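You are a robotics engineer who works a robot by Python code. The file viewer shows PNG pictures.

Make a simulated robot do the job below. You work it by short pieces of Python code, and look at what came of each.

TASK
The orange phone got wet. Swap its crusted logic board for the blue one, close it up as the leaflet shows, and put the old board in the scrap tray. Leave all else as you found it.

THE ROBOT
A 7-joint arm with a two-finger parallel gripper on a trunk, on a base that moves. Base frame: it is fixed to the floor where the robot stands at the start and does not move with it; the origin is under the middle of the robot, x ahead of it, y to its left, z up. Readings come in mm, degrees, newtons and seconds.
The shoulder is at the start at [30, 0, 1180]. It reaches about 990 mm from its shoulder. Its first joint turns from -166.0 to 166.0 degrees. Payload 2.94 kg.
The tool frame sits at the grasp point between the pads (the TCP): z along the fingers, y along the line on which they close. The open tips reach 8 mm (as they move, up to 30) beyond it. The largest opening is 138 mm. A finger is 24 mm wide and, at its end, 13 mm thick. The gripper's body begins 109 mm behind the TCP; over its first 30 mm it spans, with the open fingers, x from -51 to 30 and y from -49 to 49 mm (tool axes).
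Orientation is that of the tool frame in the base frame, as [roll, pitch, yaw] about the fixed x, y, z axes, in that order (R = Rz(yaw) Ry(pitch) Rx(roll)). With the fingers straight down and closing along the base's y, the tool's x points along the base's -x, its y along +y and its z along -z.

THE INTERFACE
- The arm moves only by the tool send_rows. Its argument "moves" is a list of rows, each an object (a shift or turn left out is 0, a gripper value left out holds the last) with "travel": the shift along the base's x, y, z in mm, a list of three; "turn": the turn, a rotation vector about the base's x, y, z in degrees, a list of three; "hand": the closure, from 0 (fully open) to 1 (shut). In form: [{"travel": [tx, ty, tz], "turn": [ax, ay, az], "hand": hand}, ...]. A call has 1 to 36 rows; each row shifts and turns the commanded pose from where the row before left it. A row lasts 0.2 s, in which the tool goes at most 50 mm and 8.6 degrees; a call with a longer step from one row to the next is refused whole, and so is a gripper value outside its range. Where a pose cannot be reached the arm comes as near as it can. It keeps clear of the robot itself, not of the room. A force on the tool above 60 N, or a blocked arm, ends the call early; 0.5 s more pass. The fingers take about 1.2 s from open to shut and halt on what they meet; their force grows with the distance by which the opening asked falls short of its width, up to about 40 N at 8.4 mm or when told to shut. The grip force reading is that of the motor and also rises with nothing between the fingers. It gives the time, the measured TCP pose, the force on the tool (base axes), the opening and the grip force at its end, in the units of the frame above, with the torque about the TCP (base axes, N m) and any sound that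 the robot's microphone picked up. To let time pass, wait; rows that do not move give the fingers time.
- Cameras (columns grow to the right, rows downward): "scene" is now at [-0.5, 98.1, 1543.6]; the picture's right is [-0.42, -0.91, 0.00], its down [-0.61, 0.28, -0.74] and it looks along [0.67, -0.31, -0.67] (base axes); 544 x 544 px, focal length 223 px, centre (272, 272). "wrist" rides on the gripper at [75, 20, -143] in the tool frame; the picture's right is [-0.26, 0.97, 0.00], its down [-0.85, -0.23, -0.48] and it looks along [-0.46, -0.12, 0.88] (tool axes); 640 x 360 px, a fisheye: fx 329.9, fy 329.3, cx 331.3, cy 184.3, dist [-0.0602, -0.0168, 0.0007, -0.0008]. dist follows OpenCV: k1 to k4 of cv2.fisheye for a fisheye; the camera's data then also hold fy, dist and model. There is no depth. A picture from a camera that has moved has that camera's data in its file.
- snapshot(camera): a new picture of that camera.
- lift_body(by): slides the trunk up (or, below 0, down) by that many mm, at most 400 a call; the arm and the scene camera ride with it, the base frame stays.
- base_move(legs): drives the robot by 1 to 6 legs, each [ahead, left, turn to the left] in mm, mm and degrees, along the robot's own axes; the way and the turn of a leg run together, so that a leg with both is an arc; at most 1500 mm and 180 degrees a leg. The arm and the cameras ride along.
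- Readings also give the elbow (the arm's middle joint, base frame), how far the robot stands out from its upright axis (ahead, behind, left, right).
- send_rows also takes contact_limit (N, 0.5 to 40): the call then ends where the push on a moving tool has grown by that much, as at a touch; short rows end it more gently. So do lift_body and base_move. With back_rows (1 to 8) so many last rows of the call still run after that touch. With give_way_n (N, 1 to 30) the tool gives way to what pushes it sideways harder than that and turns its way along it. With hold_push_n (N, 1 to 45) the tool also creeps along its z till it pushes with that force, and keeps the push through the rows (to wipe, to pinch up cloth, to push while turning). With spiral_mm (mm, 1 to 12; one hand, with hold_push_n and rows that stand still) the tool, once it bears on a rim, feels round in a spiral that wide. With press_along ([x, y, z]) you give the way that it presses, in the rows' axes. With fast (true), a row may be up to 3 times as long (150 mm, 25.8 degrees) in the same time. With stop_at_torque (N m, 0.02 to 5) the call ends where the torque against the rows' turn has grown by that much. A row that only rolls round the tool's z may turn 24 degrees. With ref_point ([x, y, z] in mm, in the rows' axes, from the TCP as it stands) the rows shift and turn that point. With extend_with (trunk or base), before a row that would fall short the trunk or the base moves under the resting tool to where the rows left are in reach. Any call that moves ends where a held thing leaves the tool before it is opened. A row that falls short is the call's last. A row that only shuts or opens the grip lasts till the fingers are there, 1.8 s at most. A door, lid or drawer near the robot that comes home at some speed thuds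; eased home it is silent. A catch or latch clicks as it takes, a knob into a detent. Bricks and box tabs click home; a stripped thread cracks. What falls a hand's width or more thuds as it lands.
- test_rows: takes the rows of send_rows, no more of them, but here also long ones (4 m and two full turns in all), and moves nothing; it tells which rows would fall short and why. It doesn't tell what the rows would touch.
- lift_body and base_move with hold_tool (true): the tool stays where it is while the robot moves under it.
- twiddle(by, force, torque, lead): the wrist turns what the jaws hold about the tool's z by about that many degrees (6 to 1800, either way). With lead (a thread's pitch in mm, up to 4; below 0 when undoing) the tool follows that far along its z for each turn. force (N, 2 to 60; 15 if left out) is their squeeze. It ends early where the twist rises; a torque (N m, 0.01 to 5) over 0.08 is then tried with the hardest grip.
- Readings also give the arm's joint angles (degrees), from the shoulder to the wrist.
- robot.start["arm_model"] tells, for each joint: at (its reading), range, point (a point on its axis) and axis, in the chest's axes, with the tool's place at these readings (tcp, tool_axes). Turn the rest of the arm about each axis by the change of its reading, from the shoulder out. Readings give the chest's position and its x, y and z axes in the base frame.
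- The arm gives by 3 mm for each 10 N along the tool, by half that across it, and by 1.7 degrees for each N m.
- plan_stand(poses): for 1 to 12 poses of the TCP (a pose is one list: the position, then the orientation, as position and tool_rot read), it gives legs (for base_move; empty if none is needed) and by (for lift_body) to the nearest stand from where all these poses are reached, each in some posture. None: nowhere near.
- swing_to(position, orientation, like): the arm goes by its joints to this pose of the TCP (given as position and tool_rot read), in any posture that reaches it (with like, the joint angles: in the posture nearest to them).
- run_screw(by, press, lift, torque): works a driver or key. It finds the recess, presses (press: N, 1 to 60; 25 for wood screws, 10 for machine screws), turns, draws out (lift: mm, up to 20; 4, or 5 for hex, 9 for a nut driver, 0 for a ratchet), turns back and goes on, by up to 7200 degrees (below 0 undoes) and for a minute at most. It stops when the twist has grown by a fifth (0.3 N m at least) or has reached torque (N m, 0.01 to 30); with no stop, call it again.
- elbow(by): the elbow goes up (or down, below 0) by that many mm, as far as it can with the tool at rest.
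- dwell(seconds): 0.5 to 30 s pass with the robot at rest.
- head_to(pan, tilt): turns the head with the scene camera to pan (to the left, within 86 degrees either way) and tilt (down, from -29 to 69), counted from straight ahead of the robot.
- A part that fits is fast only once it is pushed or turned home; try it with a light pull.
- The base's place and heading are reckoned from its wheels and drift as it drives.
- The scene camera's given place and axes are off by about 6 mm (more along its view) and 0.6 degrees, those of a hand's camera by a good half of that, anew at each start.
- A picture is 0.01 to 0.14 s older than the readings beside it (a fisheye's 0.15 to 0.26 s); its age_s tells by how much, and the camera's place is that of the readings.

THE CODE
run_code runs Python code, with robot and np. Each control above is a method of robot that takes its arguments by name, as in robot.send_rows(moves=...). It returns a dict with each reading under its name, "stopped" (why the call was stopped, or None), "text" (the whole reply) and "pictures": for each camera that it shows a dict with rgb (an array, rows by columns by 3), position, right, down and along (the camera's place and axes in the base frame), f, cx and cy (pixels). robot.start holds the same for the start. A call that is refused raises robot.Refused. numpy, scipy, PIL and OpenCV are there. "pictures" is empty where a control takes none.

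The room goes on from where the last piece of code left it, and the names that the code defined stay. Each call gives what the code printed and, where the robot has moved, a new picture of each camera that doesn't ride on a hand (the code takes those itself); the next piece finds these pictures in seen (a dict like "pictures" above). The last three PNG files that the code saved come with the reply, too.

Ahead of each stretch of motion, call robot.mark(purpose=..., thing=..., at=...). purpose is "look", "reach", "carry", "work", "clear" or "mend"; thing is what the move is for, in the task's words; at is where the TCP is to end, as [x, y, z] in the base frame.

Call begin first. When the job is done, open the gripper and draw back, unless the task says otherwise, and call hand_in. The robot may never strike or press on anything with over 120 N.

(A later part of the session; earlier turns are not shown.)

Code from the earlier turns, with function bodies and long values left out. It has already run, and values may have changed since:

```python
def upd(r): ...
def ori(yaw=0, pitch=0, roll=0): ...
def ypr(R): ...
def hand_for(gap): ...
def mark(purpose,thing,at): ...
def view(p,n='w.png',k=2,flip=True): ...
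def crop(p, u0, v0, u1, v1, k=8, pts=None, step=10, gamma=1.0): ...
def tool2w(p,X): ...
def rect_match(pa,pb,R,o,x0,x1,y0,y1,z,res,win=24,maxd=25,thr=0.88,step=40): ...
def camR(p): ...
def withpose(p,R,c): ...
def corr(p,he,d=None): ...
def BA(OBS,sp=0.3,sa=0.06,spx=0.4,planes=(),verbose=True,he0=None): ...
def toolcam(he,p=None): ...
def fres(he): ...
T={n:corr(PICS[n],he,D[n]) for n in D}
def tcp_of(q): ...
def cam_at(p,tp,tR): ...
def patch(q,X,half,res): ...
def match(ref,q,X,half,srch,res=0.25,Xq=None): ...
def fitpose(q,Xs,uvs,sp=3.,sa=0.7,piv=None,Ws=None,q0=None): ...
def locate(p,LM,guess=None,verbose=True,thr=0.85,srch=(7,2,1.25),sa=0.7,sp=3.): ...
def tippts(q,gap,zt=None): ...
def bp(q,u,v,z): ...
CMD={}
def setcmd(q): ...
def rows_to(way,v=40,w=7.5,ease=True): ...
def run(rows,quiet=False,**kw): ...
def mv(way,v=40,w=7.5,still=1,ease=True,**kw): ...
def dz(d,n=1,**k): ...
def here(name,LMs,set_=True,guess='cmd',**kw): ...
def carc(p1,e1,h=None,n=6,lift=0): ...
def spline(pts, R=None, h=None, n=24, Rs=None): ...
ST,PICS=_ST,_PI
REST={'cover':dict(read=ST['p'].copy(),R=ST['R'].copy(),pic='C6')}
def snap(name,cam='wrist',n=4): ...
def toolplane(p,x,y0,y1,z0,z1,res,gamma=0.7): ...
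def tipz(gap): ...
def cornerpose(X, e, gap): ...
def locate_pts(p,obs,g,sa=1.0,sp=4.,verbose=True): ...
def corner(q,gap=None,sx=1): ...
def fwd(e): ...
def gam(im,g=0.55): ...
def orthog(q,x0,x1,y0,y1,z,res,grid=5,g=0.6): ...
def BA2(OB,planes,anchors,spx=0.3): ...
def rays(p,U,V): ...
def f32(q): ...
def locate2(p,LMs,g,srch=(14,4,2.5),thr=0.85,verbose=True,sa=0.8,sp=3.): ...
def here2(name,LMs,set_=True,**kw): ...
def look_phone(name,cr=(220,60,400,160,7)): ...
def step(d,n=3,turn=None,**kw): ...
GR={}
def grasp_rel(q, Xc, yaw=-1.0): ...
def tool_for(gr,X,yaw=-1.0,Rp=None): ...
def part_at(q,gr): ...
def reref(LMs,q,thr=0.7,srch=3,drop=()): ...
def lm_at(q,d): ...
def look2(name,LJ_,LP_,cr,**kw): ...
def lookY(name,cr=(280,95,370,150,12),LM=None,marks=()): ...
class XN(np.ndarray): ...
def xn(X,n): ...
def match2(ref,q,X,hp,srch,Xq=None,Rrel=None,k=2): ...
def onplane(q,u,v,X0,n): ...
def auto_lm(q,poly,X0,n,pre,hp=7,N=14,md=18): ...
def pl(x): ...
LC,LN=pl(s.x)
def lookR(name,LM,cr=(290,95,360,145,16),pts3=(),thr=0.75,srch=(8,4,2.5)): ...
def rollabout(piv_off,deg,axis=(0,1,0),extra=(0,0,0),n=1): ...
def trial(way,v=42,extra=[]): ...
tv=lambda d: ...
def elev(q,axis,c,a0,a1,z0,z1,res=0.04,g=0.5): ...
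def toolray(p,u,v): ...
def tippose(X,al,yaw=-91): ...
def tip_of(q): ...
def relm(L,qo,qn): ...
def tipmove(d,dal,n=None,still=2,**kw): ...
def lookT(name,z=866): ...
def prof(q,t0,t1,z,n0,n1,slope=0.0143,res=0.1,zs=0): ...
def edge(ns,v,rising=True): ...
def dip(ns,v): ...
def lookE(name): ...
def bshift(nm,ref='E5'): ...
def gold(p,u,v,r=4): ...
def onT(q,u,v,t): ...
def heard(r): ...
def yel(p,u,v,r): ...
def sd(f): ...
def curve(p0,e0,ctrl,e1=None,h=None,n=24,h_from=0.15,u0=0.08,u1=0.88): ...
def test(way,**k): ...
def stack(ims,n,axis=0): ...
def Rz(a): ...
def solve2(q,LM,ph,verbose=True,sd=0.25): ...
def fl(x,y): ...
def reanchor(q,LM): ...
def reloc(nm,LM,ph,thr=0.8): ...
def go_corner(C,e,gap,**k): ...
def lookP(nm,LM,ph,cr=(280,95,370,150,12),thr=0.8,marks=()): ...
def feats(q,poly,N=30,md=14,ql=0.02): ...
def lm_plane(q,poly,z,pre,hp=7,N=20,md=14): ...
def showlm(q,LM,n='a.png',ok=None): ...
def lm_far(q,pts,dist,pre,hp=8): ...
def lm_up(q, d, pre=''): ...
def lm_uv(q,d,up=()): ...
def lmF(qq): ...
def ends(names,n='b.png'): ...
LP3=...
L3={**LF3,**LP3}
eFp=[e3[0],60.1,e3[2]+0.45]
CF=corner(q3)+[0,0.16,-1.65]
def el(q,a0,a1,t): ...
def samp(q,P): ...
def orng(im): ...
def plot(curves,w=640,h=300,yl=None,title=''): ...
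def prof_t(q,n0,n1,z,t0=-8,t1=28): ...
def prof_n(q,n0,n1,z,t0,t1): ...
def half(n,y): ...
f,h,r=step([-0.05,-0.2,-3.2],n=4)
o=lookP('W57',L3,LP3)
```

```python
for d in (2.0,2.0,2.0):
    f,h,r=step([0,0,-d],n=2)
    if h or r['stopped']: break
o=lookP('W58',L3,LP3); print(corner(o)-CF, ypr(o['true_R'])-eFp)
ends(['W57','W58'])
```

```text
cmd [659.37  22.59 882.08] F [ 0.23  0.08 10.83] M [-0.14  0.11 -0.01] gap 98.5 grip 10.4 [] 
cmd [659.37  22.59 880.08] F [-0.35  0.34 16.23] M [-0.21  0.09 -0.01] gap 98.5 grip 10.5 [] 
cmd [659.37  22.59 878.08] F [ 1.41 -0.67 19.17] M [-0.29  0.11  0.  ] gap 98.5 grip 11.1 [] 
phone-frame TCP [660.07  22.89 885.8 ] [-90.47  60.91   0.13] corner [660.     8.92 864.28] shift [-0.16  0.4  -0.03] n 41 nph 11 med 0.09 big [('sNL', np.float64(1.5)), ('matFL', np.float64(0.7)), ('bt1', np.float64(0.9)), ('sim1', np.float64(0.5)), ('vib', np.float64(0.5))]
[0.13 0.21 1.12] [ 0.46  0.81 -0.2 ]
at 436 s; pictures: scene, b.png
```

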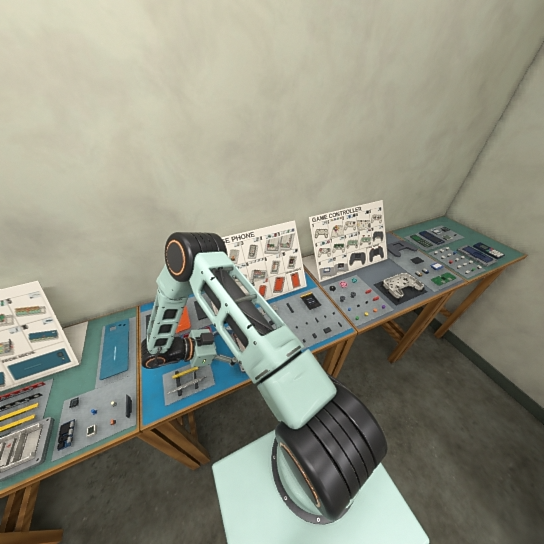

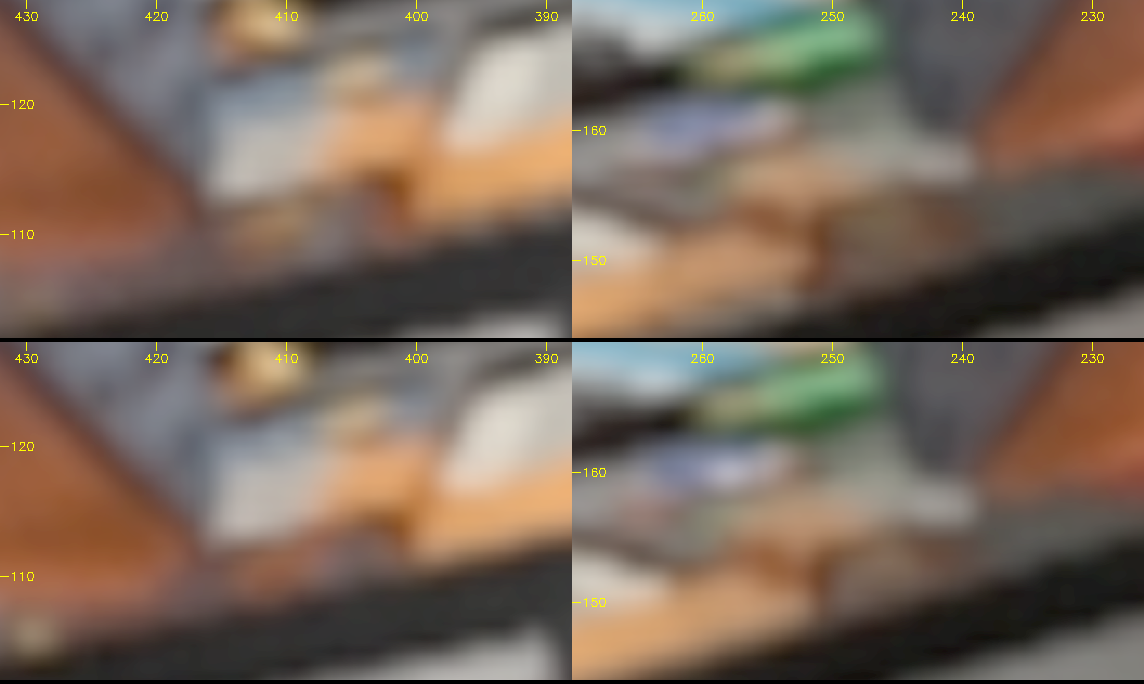

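```python
f,h,r=step([0,0,6.5],n=3)
def prof_z(q,n0,n1,t,z0=860,z1=870):
    z=np.arange(z0,z1,0.02); n=np.linspace(n0,n1,15); Z,N=np.meshgrid(z,n)
    im=samp(q,np.stack([N,np.full_like(N,t),Z],-1)); return z,im.mean(0)
def top_edge(z,y,zc):
    i=np.argmax(np.where(abs(z-zc)<1.8,y,-9)); hi=y[i]; lo=y[i:i+150].min(); m=(hi+lo)/2
    j=i+np.argmax(y[i:]<m); return round(z[j],2)
o=lookP('W59',L3,LP3); print(corner(o)-CF)
qF2b=reloc('F2',L3,LP3)
for nm,qq in [('F2',qF2b),('F3',T['F3'])]+[(n,T[n+'p']) for n in ['W47','W48','W49','W50','W51','W54','W57','W58','W59']]:
    out=[]
    for (a,b,t,zc) in [(702,704,2.6,865.3),(685,695,2.8,862.6),(655,665,3.2,862.6),(628,638,3.7,862.6),(616.3,618.3,3.9,865.3)]:
        z,p=prof_z(qq,a-0.6,b-0.6,t+0.3); out.append(top_edge(z,orng(p),zc))
    print(nm,'corner',corner(qq)[1:].round(2),'roll',ypr(qq['true_R'])[2].round(2),out)
for nm in ['B2','B3p']:
    out=[]
    for (a,b,t,zc) in [(702,704,2.6,864.3),(616.3,618.3,3.9,864.3)]:
        z,p=prof_z(T[nm],a,b,t); out.append(top_edge(z,orng(p),zc))
    print(nm,corner(T[nm]),out)
```

```text
cmd [659.37  22.59 884.58] F [-0.37 -0.06  3.5 ] M [-0.04  0.03 -0.02] gap 98.5 grip 10.6 [] 
phone-frame TCP [660.01  22.78 886.39] [-90.41  60.21  -0.01] corner [659.91   9.07 864.71] shift [-0.03  0.16  0.04] n 41 nph 11 med 0.07 big [('sNL', np.float64(0.9)), ('matFL', np.float64(0.6)), ('bt2', np.float64(0.7))]
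[0.04 0.37 1.55]
phone-frame TCP [659.29  18.76 893.33] [-90.94  59.55   0.04] corner [659.1    6.52 872.22] shift [ 0.01 -0.02 -0.14] n 41 nph 10 med 0.19 big [('sFL', np.float64(0.5)), ('g17', np.float64(0.8)), ('f3', np.float64(0.5)), ('bt1', np.float64(0.7)), ('bt2', np.float64(0.8)), ('sim2', np.float64(0.5))]
F2 corner [  6.52 872.22] roll 0.04 [np.float64(866.32), np.float64(863.96), np.float64(863.88), np.float64(863.86), np.float64(865.36)]
F3 corner [  8.54 864.82] roll -0.12 [np.float64(865.1), np.float64(863.94), np.float64(863.94), np.float64(863.92), np.float64(865.98)]
W47 corner [  8.61 865.04] roll 0.2 [np.float64(866.58), np.float64(864.54), np.float64(864.5), np.float64(864.46), np.float64(865.88)]
W48 corner [  8.53 864.69] roll 0.05 [np.float64(864.7), np.float64(864.14), np.float64(864.18), np.float64(864.24), np.float64(865.58)]
W49 corner [  8.49 864.52] roll 0.06 [np.float64(865.42), np.float64(864.04), np.float64(864.06), np.float64(864.04), np.float64(865.58)]
W50 corner [  8.45 864.37] roll 0.03 [np.float64(865.4), np.float64(863.92), np.float64(863.94), np.float64(863.9), np.float64(865.36)]
W51 corner [  8.42 864.88] roll 0.04 [np.float64(865.74), np.float64(864.36), np.float64(864.4), np.float64(864.38), np.float64(865.78)]
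W54 corner [  7.74 864.69] roll 0.06 [np.float64(864.78), np.float64(864.22), np.float64(864.34), np.float64(864.44), np.float64(865.08)]
W57 corner [  8.98 864.67] roll 0.04 [np.float64(865.24), np.float64(864.02), np.float64(864.08), np.float64(864.14), np.float64(865.44)]
W58 corner [  8.92 864.28] roll 0.13 [np.float64(865.4), np.float64(863.78), np.float64(863.82), np.float64(863.84), np.float64(865.16)]
W59 corner [  9.07 864.71] roll -0.01 [np.float64(865.2), np.float64(864.04), np.float64(864.1), np.float64(864.18), np.float64(865.48)]
B2 [660.56  -2.64 872.16] [np.float64(865.32), np.float64(865.88)]
B3p [660.1   -1.35 864.93] [np.float64(865.98), np.float64(867.42)]
at 437 s; pictures: scene, b.png
```

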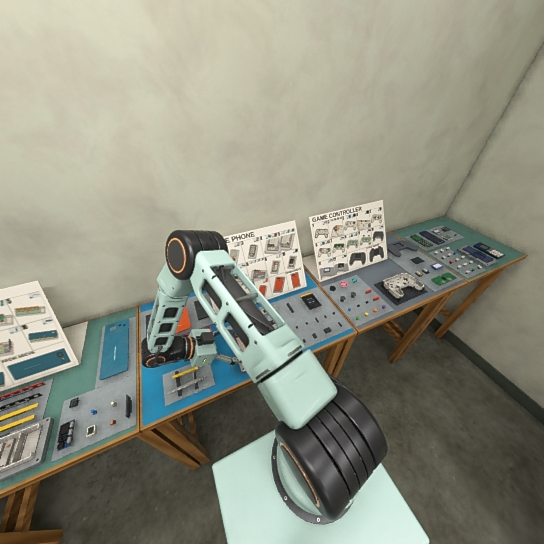

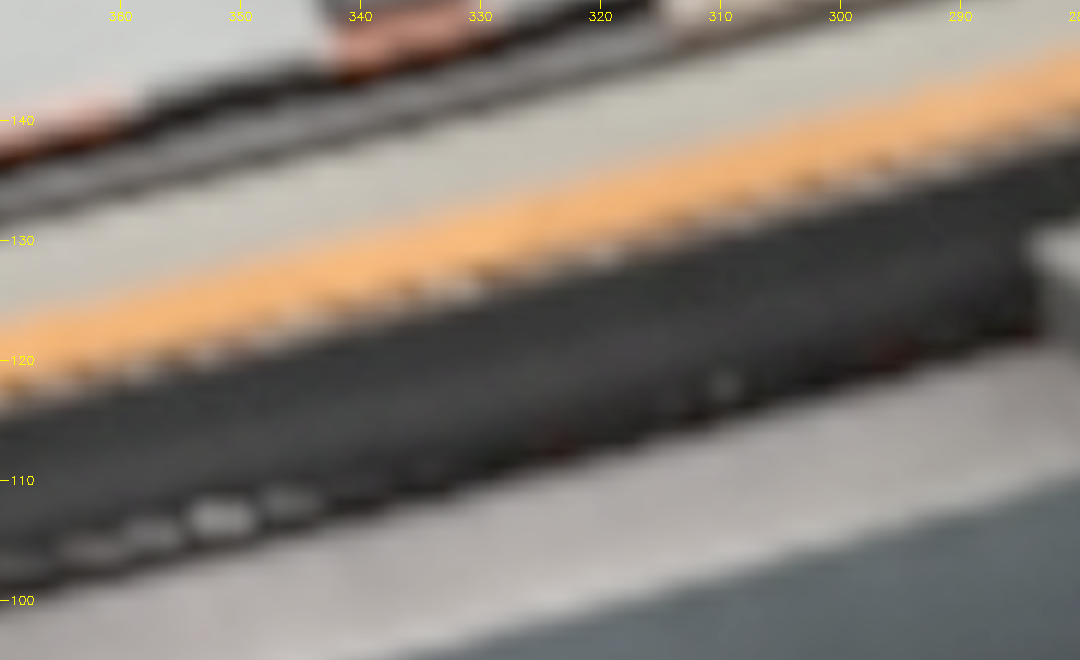

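```python
setcmd(o); CMD['p'][2]-=1.3   # still pressing about 3.5 N
mark('mend','flex cable',CMD['p']+[0,5,10])
r=run([{'hand':hand_for(103)}],quiet=True); print(r['finger_gap'],heard(r),ST['f'])
e=ypr(CMD['R']); tg=cornerpose([660,7.9,869.5],[e[0],60,e[2]],0)
r=mv([(CMD['p']+[0,0,6],CMD['R'],None),(tg,ori(e[0],60,e[2]),None)],v=6,still=0,quiet=True)
r=run([{'hand':1.0},{}],quiet=True); print(r['finger_gap'],heard(r),ST['f'])
o=lookP('W60',L3,LP3); print(corner(o))
def flex_h(qq):
    out=[]
    for (a,b,t,zc) in [(690,698,2.8,862.6),(678,688,2.9,862.6),(632,642,3.6,862.6),(623,631,3.8,862.6)]:
        z,p=prof_z(qq,a-0.6,b-0.6,t+0.3); out.append(float(top_edge(z,orng(p),zc)))
    return out
print(flex_h(o),flex_h(qF2b))
view(PICS['W60'],'w.png')
stack([np.concatenate([elev(q_,'t',14.8,717.4,693.4,860,870,res=0.045)[0],elev(q_,'t',16.3,625.4,601.4,860,870,res=0.045)[0]],1) for q_ in (qF2b,o)],'b.png')
```

```text
103.0 [] [0.53 0.34 1.9 ]
0.2 [] [-0.02 -0.73 -0.3 ]
phone-frame TCP [659.94  26.58 894.14] [-90.8   59.58   0.43] corner [659.9    8.26 869.47] shift [0.01 0.17 0.11] n 38 nph 8 med 0.2 big [('jcF', np.float64(0.8)), ('f3', np.float64(0.6)), ('yl', np.float64(0.6)), ('bt1', np.float64(0.6)), ('pin', np.float64(0.6))]
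[659.9    8.26 869.47]
[863.94, 863.88, 863.92, 863.8] [863.96, 863.9, 863.9, 863.74]
at 440 s; pictures: scene, w.png, b.png
```

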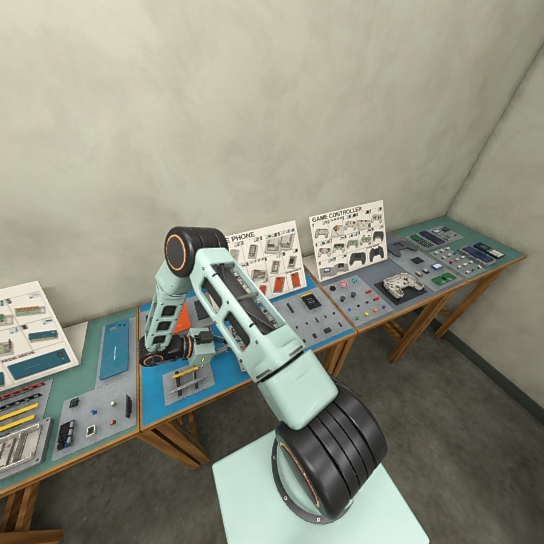

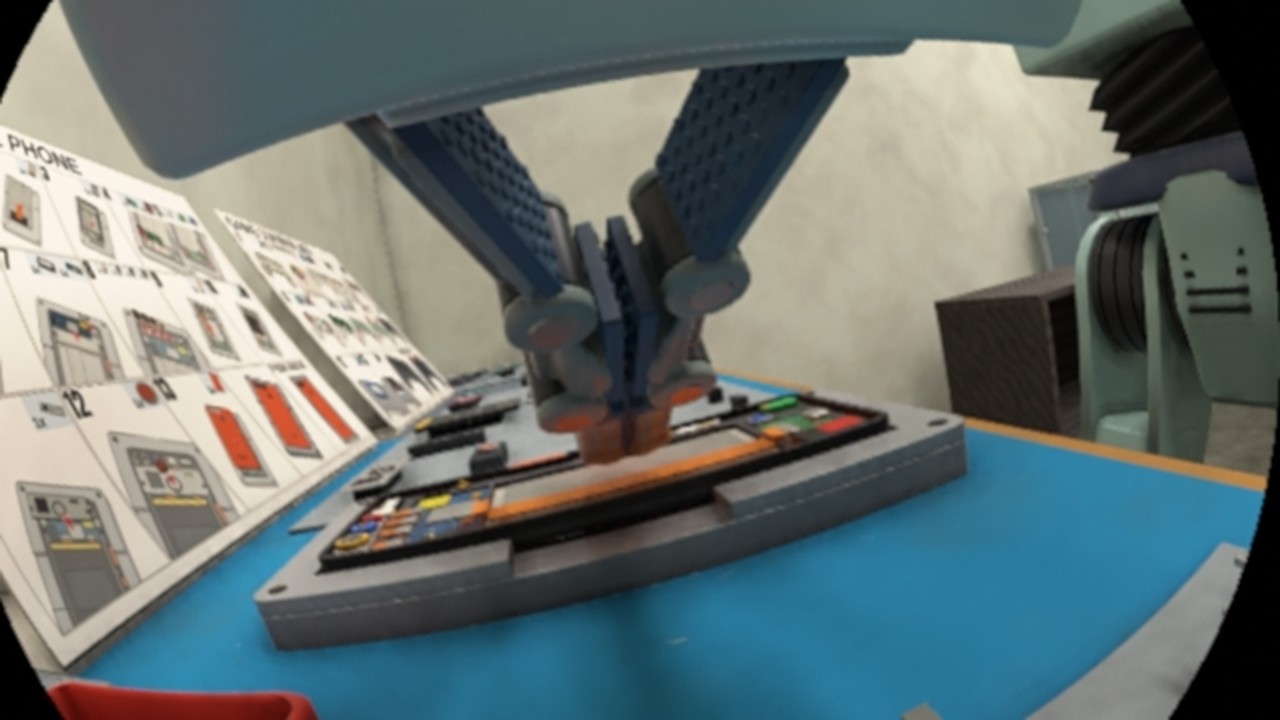

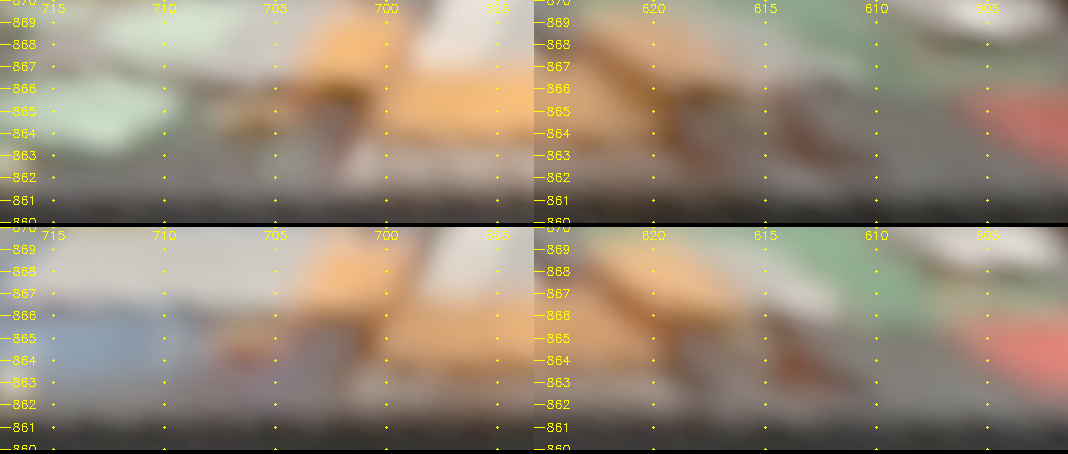

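```python
setcmd(o)
mark('work','flex cable',CMD['p']+[0,0,-8.5])
r=run([tv([0,-0.2,-2.5]),tv([0,0,-1.8]),tv([0,0,-1.2]),tv([0,0,-1.0]),tv([0,0,-1.0]),tv([0,0,-0.8]),{},{}]); print(heard(r))
o=lookP('W61',L3,LP3); print(corner(o),flex_h(o))
stack([np.concatenate([elev(q_,'t',14.8,717.4,693.4,860,870,res=0.045)[0],elev(q_,'t',16.3,625.4,601.4,860,870,res=0.045)[0]],1) for q_ in (T['W60p'],o)],'b.png')
```

```text
t 441.4 p [660.5   26.11 887.6 ] ypr [-90.4  59.5   0.6] F [-0.97  0.16  3.3 ] M [-0.02 -0.03 -0.02] gap 0.2 grip 33.5 stop None
    ['mean force: [0.53, -0.53, 2.36]', "joints allow a turn about the tool's z of: [210.0, -170.0]", 'heard: snap']
    cmd [659.94  26.38 885.84] [-90.8   59.58   0.43] est [660.59  25.3  886.64]
['heard: snap']
phone-frame TCP [660.19  26.01 886.87] [-90.83  59.75   0.66] corner [660.25   7.62 862.26] shift [-0.02  0.39 -0.02] n 37 nph 7 med 0.11 big [('sNL', np.float64(0.6)), ('jcF', np.float64(1.1)), ('sim2', np.float64(0.9))]
[660.25   7.62 862.26] [863.3, 863.3, 863.22, 863.06]
at 441 s; pictures: scene, b.png
```

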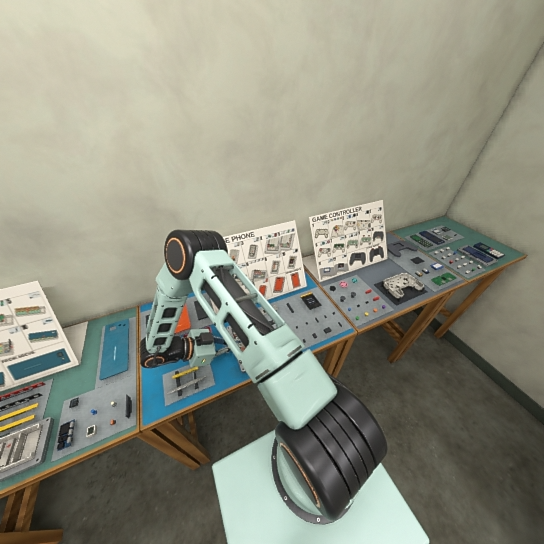

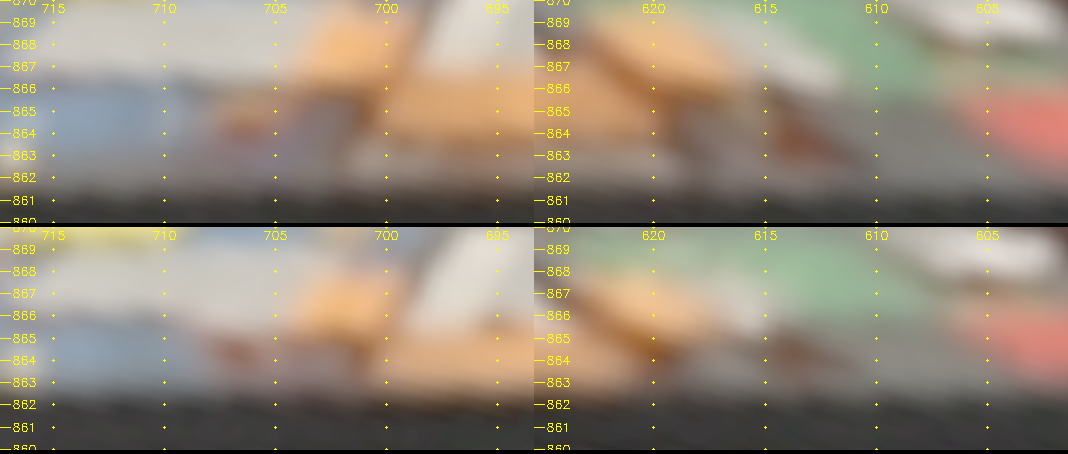

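```python
for nm in ['B3','B3p','B4','B4p','B5','B5p','B6','B6p','B7','B7p']:
    q=T[nm]; print(nm,q['true_p'],ypr(q['true_R']),corner(q),q['gap'],q['true_p']-q['tp'])
print(REST['battery'],ypr(REST['battery']['R']),ypr(REST['battery']['cmdR']),GR['battery'])
for n in ['B8','B9','B10']: print(n,PICS[n]['tp'],ypr(PICS[n]['tR']),PICS[n]['gap'])
view(PICS['B4'],'a.png'); view(PICS['B9'],'c.png')
stack([np.concatenate([crop(PICS[k],370,98,430,135,10,gamma=0.6),crop(PICS[k],235,135,295,172,10,gamma=0.6)],1) for k in ['B4','B7','B9']],'b.png')
```

```text
B3 [659.84  14.66 887.95] [-90.83  59.8   -0.35] [659.46  -1.26 864.81] 86.2 [-0.29  0.73 -0.25]
B3p [660.36  14.65 888.02] [-90.74  60.    -0.12] [660.1   -1.35 864.93] 86.2 [ 0.22  0.72 -0.18]
B4 [660.32  14.17 888.36] [-91.13  59.89   0.14] [660.05  -2.76 864.68] 80.0 [ 0.37  0.7  -0.74]
B4p [660.98  14.17 888.54] [-91.06  60.16   0.25] [660.78  -2.87 864.93] 80.0 [ 1.03  0.7  -0.56]
B5 [660.38  14.17 888.55] [-90.73  59.92  -0.29] [660.03  -2.76 864.87] 80.0 [ 0.34  0.68 -0.65]
B5p [660.86  14.14 888.55] [-90.79  60.06   0.09] [660.67  -2.86 864.91] 80.0 [ 0.82  0.64 -0.65]
B6 [659.14  14.21 890.57] [-89.06  59.76  -1.94] [658.52  -2.67 866.85] 80.0 [-0.35  0.55 -1.73]
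B6p [659.61  14.11 890.51] [-88.97  59.88  -1.61] [659.17  -2.81 866.82] 80.0 [ 0.13  0.46 -1.79]
B7 [660.68  13.75 899.01] [-91.1   60.05  -0.13] [660.3   -3.24 875.37] 80.0 [ 0.29  0.79 -1.39]
B7p [661.18  13.75 898.94] [-91.13  60.41   0.08] [660.88  -3.39 875.4 ] 80.0 [ 0.79  0.79 -1.46]
{'read': array([ 738.58, -298.17,  887.1 ]), 'R': array([[ 0.01,  1.  , -0.01],
       [ 0.5 , -0.01, -0.87],
       [-0.87,  0.  , -0.5 ]]), 'cmd': array([ 738.88, -297.38,  885.71]), 'cmdR': array([[ 0.01,  1.  , -0.01],
       [ 0.5 , -0.02, -0.87],
       [-0.87,  0.  , -0.5 ]]), 'pic': 'B9', 'hover': {'read': array([ 738.65, -300.43,  897.2 ]), 'R': array([[ 0.01,  1.  , -0.01],
       [ 0.5 , -0.01, -0.87],
       [-0.87,  0.  , -0.5 ]]), 'cmd': array([ 738.88, -297.38,  897.71])}} [-90.7  59.9   0.3] [-91.2   60.25   0.37] {'R': array([[ 0.  ,  0.5 , -0.87],
       [ 1.  ,  0.  ,  0.  ],
       [ 0.  , -0.87, -0.5 ]]), 'p': array([12.04, -0.78, 21.99])}
B8 [ 737.39 -297.96  889.2 ] [-90.8  59.9   0.5] 80.0
B9 [ 738.58 -298.17  887.1 ] [-90.7  59.9   0.3] 80.0
B10 [ 738.65 -300.43  897.2 ] [-90.7  59.9   0.3] 86.9
at 441 s; pictures: a.png, c.png, b.png
```

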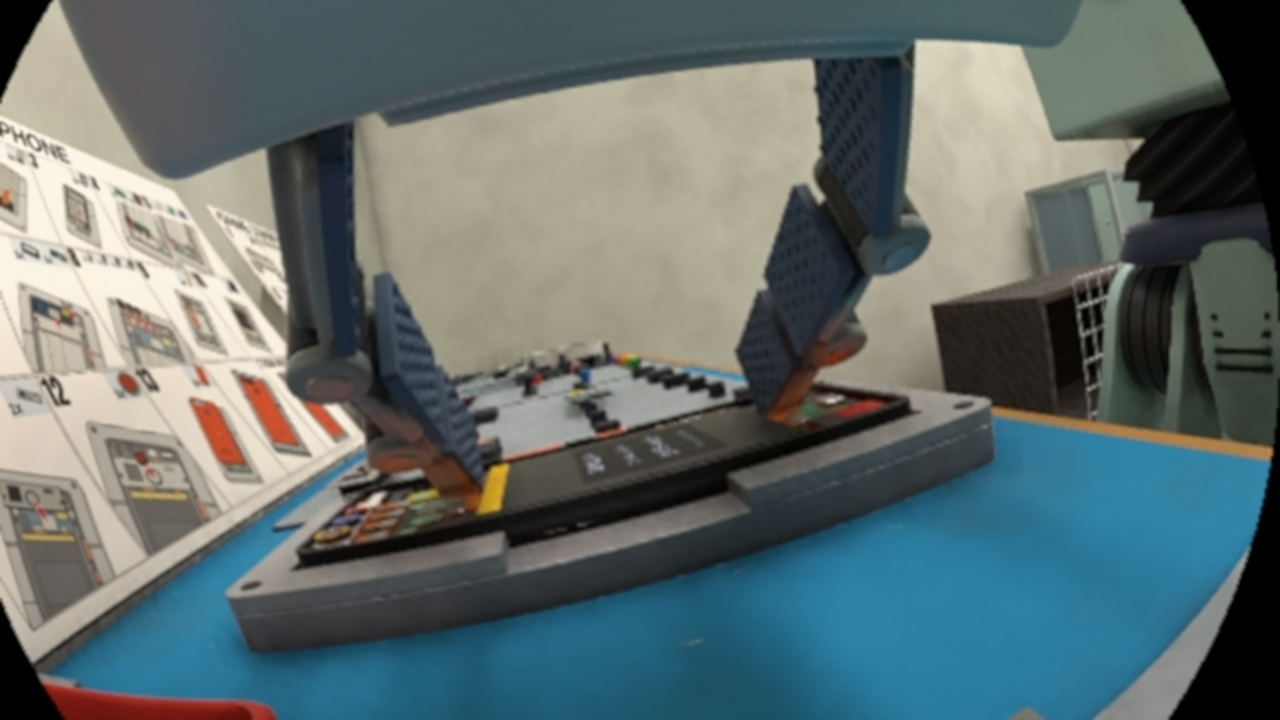

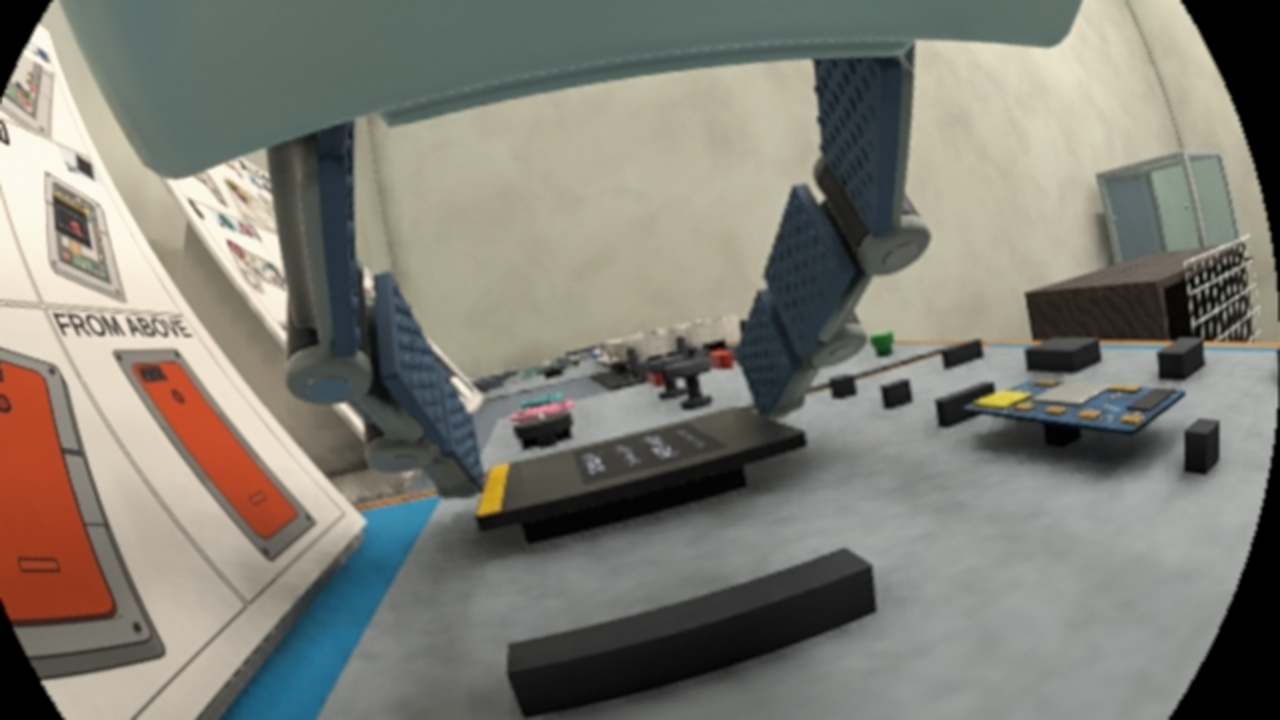

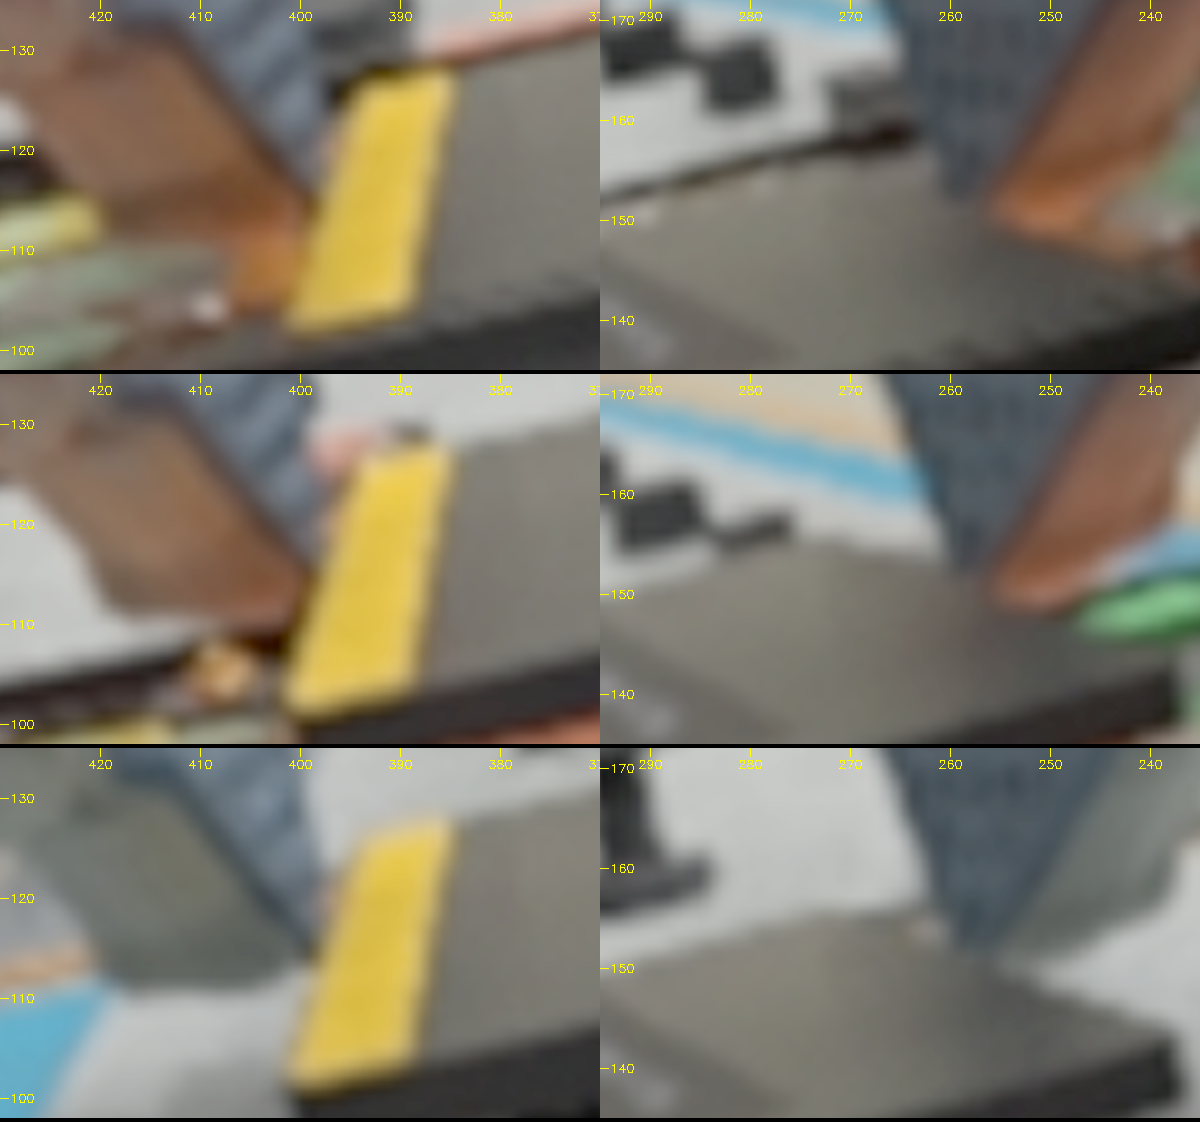

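```python
def pseudo(nm,dp,dR):
    p=PICS[nm]; g=dict(cam_at(p,p['tp']+dp,dR@p['tR'])); g['true_p']=p['tp']+dp; g['true_R']=dR@p['tR']; return g
q45=T['W45']; dRb=ori(-91.0,60.15,-0.3)@PICS['B9']['tR'].T
qB9=pseudo('B9',np.array([-0.3,1.4,-1.4]),dRb)
LB9={**lm_up(qB9,{'r1':((1202,445),855.5,15),'r2':((1180,358),855.5,13),'r3':((1063,354),855.5,16),'r4':((962,353),855.5,11),'r5':((896,394),855.5,10),'r6':((843,386),855.5,8),
  'f1':((512,650),859.8,9),'f2':((522,708),850.8,6),'f3':((850,552),859.8,9),'f4':((872,606),850.8,8),'b1':((528,537),850.8,7),'b2':((742,484),850.8,7),'pk':((543,420),858,14),'gr':((882,343),858,8)}),
  **auto_lm(qB9,[(15,130),(120,190),(240,350),(330,510),(210,660),(90,680),(15,560)],LC,LN,'g',N=18),
  **lm_far(qB9,[(1030,295),(1100,175),(1185,155),(1187,262),(1163,282)],2200,'h')}
T['B9']=locate2(dict(PICS['B9']),LB9,qB9,thr=0.8,srch=(4,2.5))
T['B10']=locate2(dict(PICS['B10']),LB9,pseudo('B10',np.array([-0.3,1.4,-1.4]),dRb),thr=0.8,srch=(8,4,2.5))
eB=ypr(qB9['true_R']); tg=qB9['true_p']+[0,0,9]
p1=CMD['p']+[0,0,11]; e0=ypr(CMD['R'])
way=[(p1,CMD['R'],None,11)]+curve(p1,e0,[p1+[0,0,16],tg+[-10,35,20],tg],eB+[-0.7,0,1.3],hand_for(87),h_from=0.05)
mark('reach','battery',tg)
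r=mv(way,v=38,still=2)
q=lookR('W62',LB9)
print(q['true_p']-qB9['true_p'],ypr(q['true_R'])-eB)
view(PICS['W62'],'w.png')
```

```text
true [ 738.28 -296.77  885.7 ] [-91.    60.15  -0.3 ] corner [ 737.85 -313.8   862.09] | -read [-0.3  1.4 -1.4] | n 35 med 0.0 bad [] sd [0.03 0.05 0.03]
true [ 738.71 -296.97  897.25] [-90.85  60.13  -0.42] corner [ 738.29 -312.9   874.26] | -read [0.06 3.46 0.05] | n 32 med 0.15 bad ['f4', 'b1'] sd [0.04 0.07 0.05]
t 444.2 p [ 737.32 -297.67  894.1 ] ypr [-90.7  59.9   0.3] F [ 0.47 -0.6  -1.2 ] M [0.01 0.01 0.  ] gap 87.2 grip 0.1 stop None
    ['mean force: [0.27, -0.36, -0.18]', "joints allow a turn about the tool's z of: [190.0, -150.0]"]
    cmd [ 738.28 -296.77  894.7 ] [-91.7   60.15   1.  ] est [ 737.4  -298.48  893.14]
true [ 737.42 -295.44  893.2 ] [-90.76  60.18  -0.67] corner [ 736.92 -311.34  870.25] | -read [ 0.1   2.23 -0.9 ] | n 35 med 0.11 bad ['b1'] sd [0.03 0.06 0.04]
[-0.86  1.33  7.5 ] [ 0.24  0.03 -0.37]
at 444 s; pictures: scene, b.png, w.png
```

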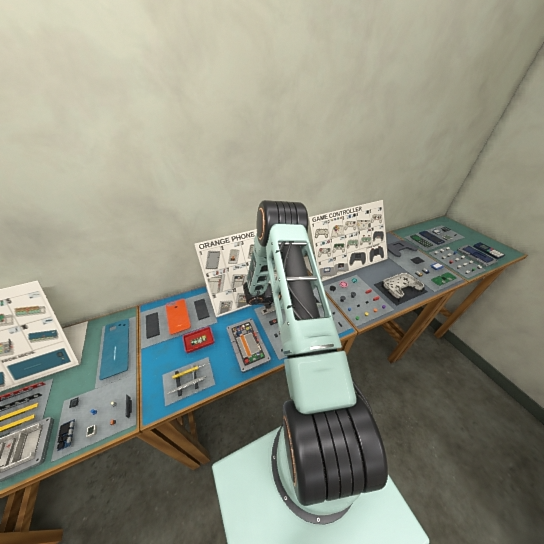

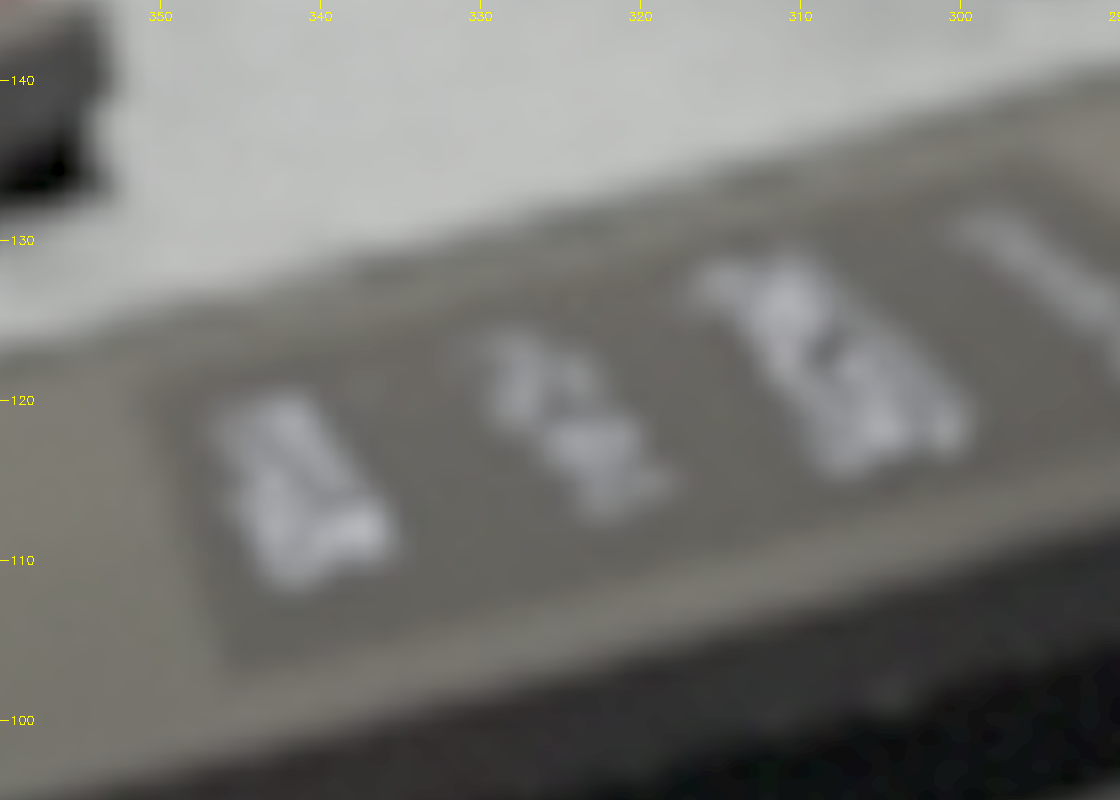

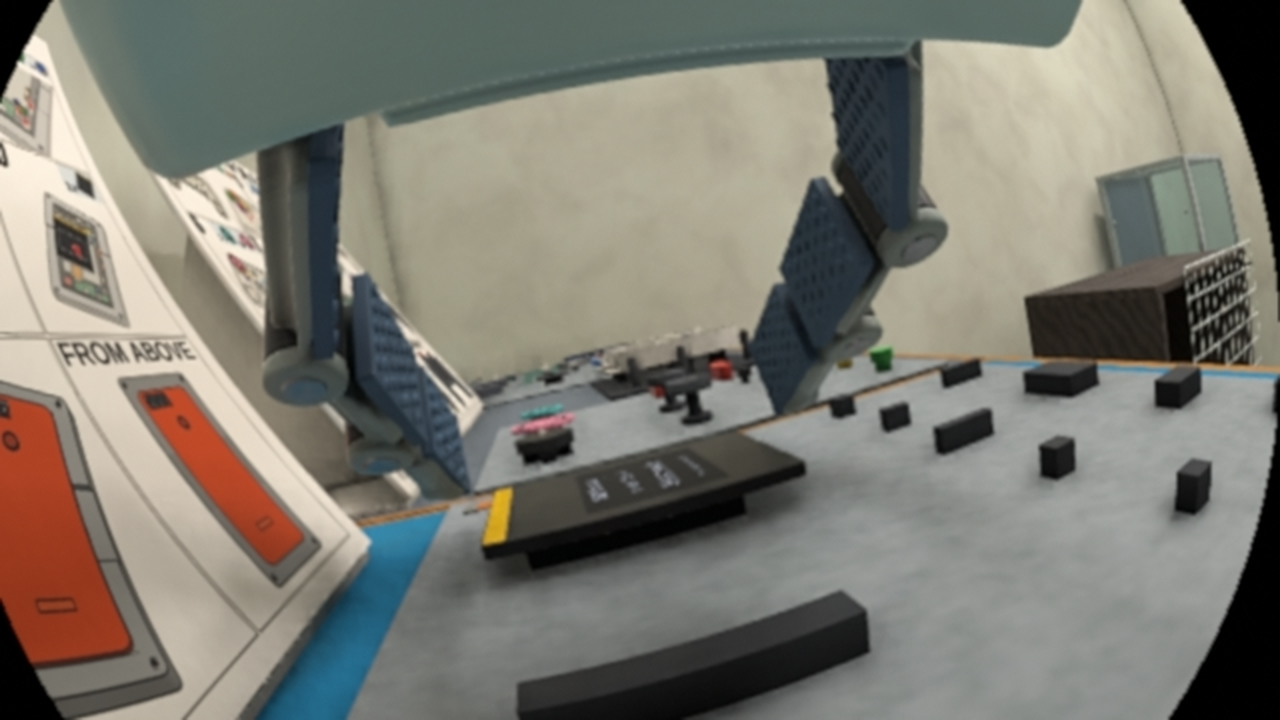

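```python
q4b=T['B4']
LBat=lm_at(q4b,{'y1':((396,104.5),867.15,6),'y2':((389.5,124),867.15,4),'y3':((393,114),867.15,6),'t1':(fl(592,463),867.15,9),'t2':(fl(627,456),867.15,8),'t3':(fl(660,447),867.15,9),'t4':(fl(690,438),867.15,8),'l1':(fl(585,478),867.15,5),'l2':(fl(718,445),867.15,5)})
q7b=T['B7']; q7b_as4=dict(cam_at(PICS['B7'],q4b['true_p'],q4b['true_R'])); q7b_as4['true_p']=q4b['true_p']; q7b_as4['true_R']=q4b['true_R']
a=locate2(dict(PICS['B7']),LBat,q7b_as4,thr=0.75,srch=(4,2.5),sa=0.3); print('B7',a['true_p']-q4b['true_p'],ypr(a['true_R'])-ypr(q4b['true_R']))
g=dict(cam_at(PICS['B9'],q4b['true_p'],q4b['true_R']))
b9=locate2(dict(PICS['B9']),LBat,g,thr=0.75,srch=(4,2.5),sa=0.3); print('B9',b9['true_p']-q4b['true_p'],ypr(b9['true_R'])-ypr(q4b['true_R']))
# marks on the battery, anchored on the release picture (all corners free), in the mat frame
zb=867.15-q4b['true_p'][2]+qB9['true_p'][2]
LBat9=lm_at(qB9,{'y1':((397,102),zb,7),'y2':((389,125),zb,5),'t1':(fl(592,463),zb,9),'t2':(fl(627,456),zb,8),'t3':(fl(660,447),zb,9),'t4':(fl(690,438),zb,8),'c1':(fl(800,438),zb,7),'c2':(fl(745,410),zb,4)})
for nm,qq in [('B10',T['B10']),('W62',q)]:
    qq2=locate2(dict(PICS[nm]),{**LB9,**LBat9},qq,thr=0.75,srch=(5,2.5),verbose=False)
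    qq2['obs']={**qq2['obs']}
    from_b=locate2(dict(PICS[nm]),LBat9,qq,thr=0.75,srch=(5,2.5),sa=0.1,verbose=False)
    print(nm,'battery shift',qq['true_p']-from_b['true_p'],ypr(qq['true_R'])-ypr(from_b['true_R']),len(from_b['obs']))
```

```text
true [660.35  13.82 888.49] [-91.35  60.     0.26] corner [660.06  -3.15 864.84] | -read [ -0.04   0.86 -11.91] | n 8 med 0.17 bad [] sd [0.2  0.57 0.13]
B7 [ 0.03 -0.35  0.13] [-0.22  0.11  0.12]
true [660.42  14.01 888.51] [-91.24  60.01   0.1 ] corner [660.1   -2.96 864.85] | -read [-78.16 312.18   1.41] | n 8 med 0.18 bad [] sd [0.2  0.57 0.13]
B9 [ 0.1  -0.16  0.14] [-0.1   0.12 -0.04]
B10 battery shift [-0.01 -0.51  0.12] [ 0.1  -0.03 -0.08] 5
W62 battery shift [-0.18 -0.35 -0.02] [ 0.07 -0.07 -0.09] 6
at 444 s; pictures: none, as the robot has not moved
```

```python
setcmd(q)
tg=qB9['true_p'].copy(); RB_=ori(eB[0]+0.05,eB[1],eB[2]-0.05)
mark('reach','battery',tg)
r=mv([(tg+[0,0.2,4],RB_,None),(tg+[-0.1,0.,0.2],RB_,None)],v=4,still=2,contact_limit=4)
q=lookR('W63',LB9)
print(q['true_p']-qB9['true_p'],ypr(q['true_R'])-eB)
def bends(names,n='b.png'): stack([np.concatenate([crop(PICS[k],370,95,430,132,10,gamma=0.6),crop(PICS[k],230,130,290,167,10,gamma=0.6)],1) for k in names],n)
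bends(['B9','W63'])
```

```text
t 445.3 p [ 739.56 -299.57  887.9 ] ypr [-90.7  59.9   0.3] F [ 0.75  0.3  -0.3 ] M [-0.01  0.02  0.  ] gap 87.2 grip 0.0 stop None
    ['mean force: [-0.11, -0.03, -0.27]', "joints allow a turn about the tool's z of: [190.0, -150.0]"]
    cmd [ 738.18 -296.77  885.9 ] [-90.95  60.15  -0.35] est [ 739.67 -297.34  887.  ]
true [ 738.95 -295.68  886.29] [-90.9   60.18  -0.3 ] corner [ 738.56 -311.57  863.34] | -read [-0.62  3.89 -1.61] | n 36 med 0.05 bad [] sd [0.03 0.06 0.03]
[0.66 1.1  0.59] [ 0.1   0.03 -0.  ]
at 445 s; pictures: scene, b.png
```

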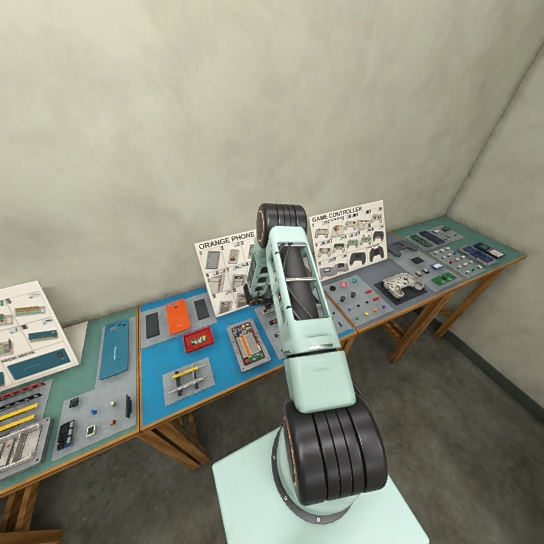

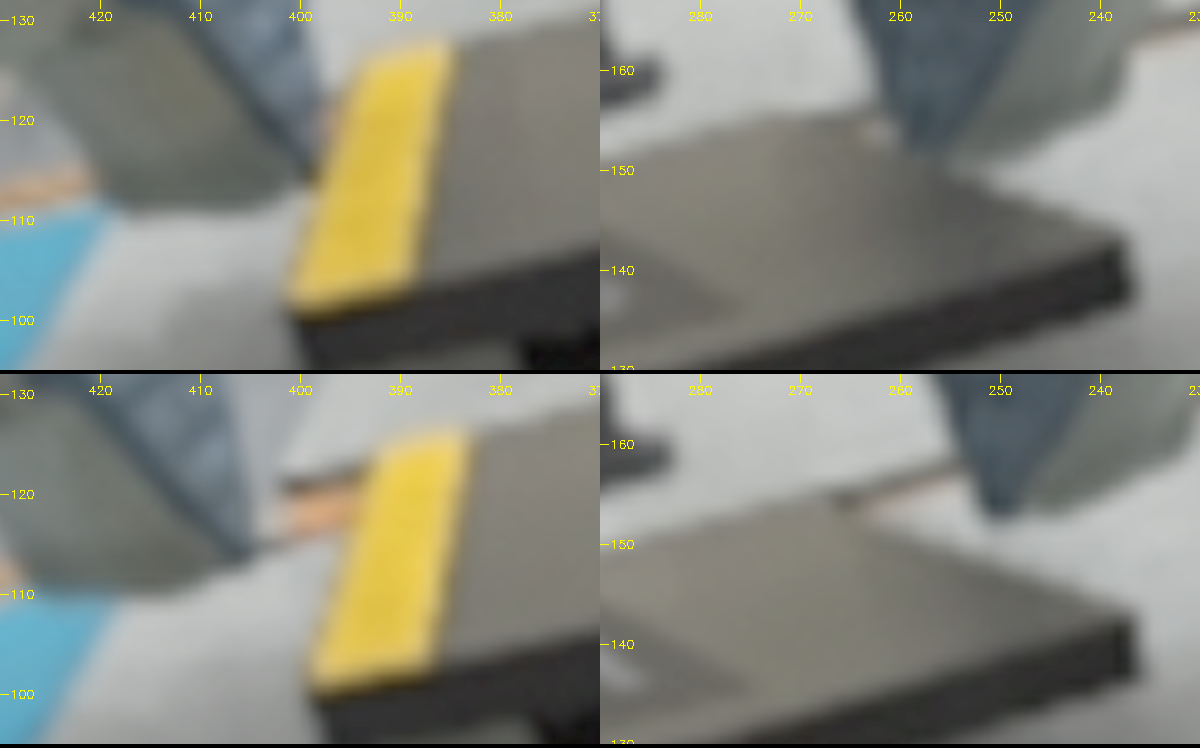

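```python
setcmd(q)
f,h,r=step([-0.3,-0.2,-0.75],n=1)
q=lookR('W64',LB9)
d=q['true_p']-qB9['true_p']; print(d,ypr(q['true_R'])-eB)
if d[2]<0.2:
    r=run([{'hand':hand_for(72.5)},{},{}])
    q=lookR('W65',LB9); print(q['true_p']-qB9['true_p'],ypr(q['true_R'])-eB)
    bends(['B9','W65'])
```

```text
cmd [ 738.65 -295.88  885.54] F [-0.22  0.73  0.  ] M [0.   0.02 0.02] gap 87.2 grip 0.0 [] 
true [ 738.95 -295.69  886.33] [-90.91  60.16  -0.26] corner [ 738.58 -311.58  863.38] | -read [-0.59  3.79 -1.67] | n 36 med 0.04 bad [] sd [0.03 0.06 0.03]
[0.67 1.09 0.63] [0.09 0.01 0.04]
at 446 s; pictures: scene, b.png
```

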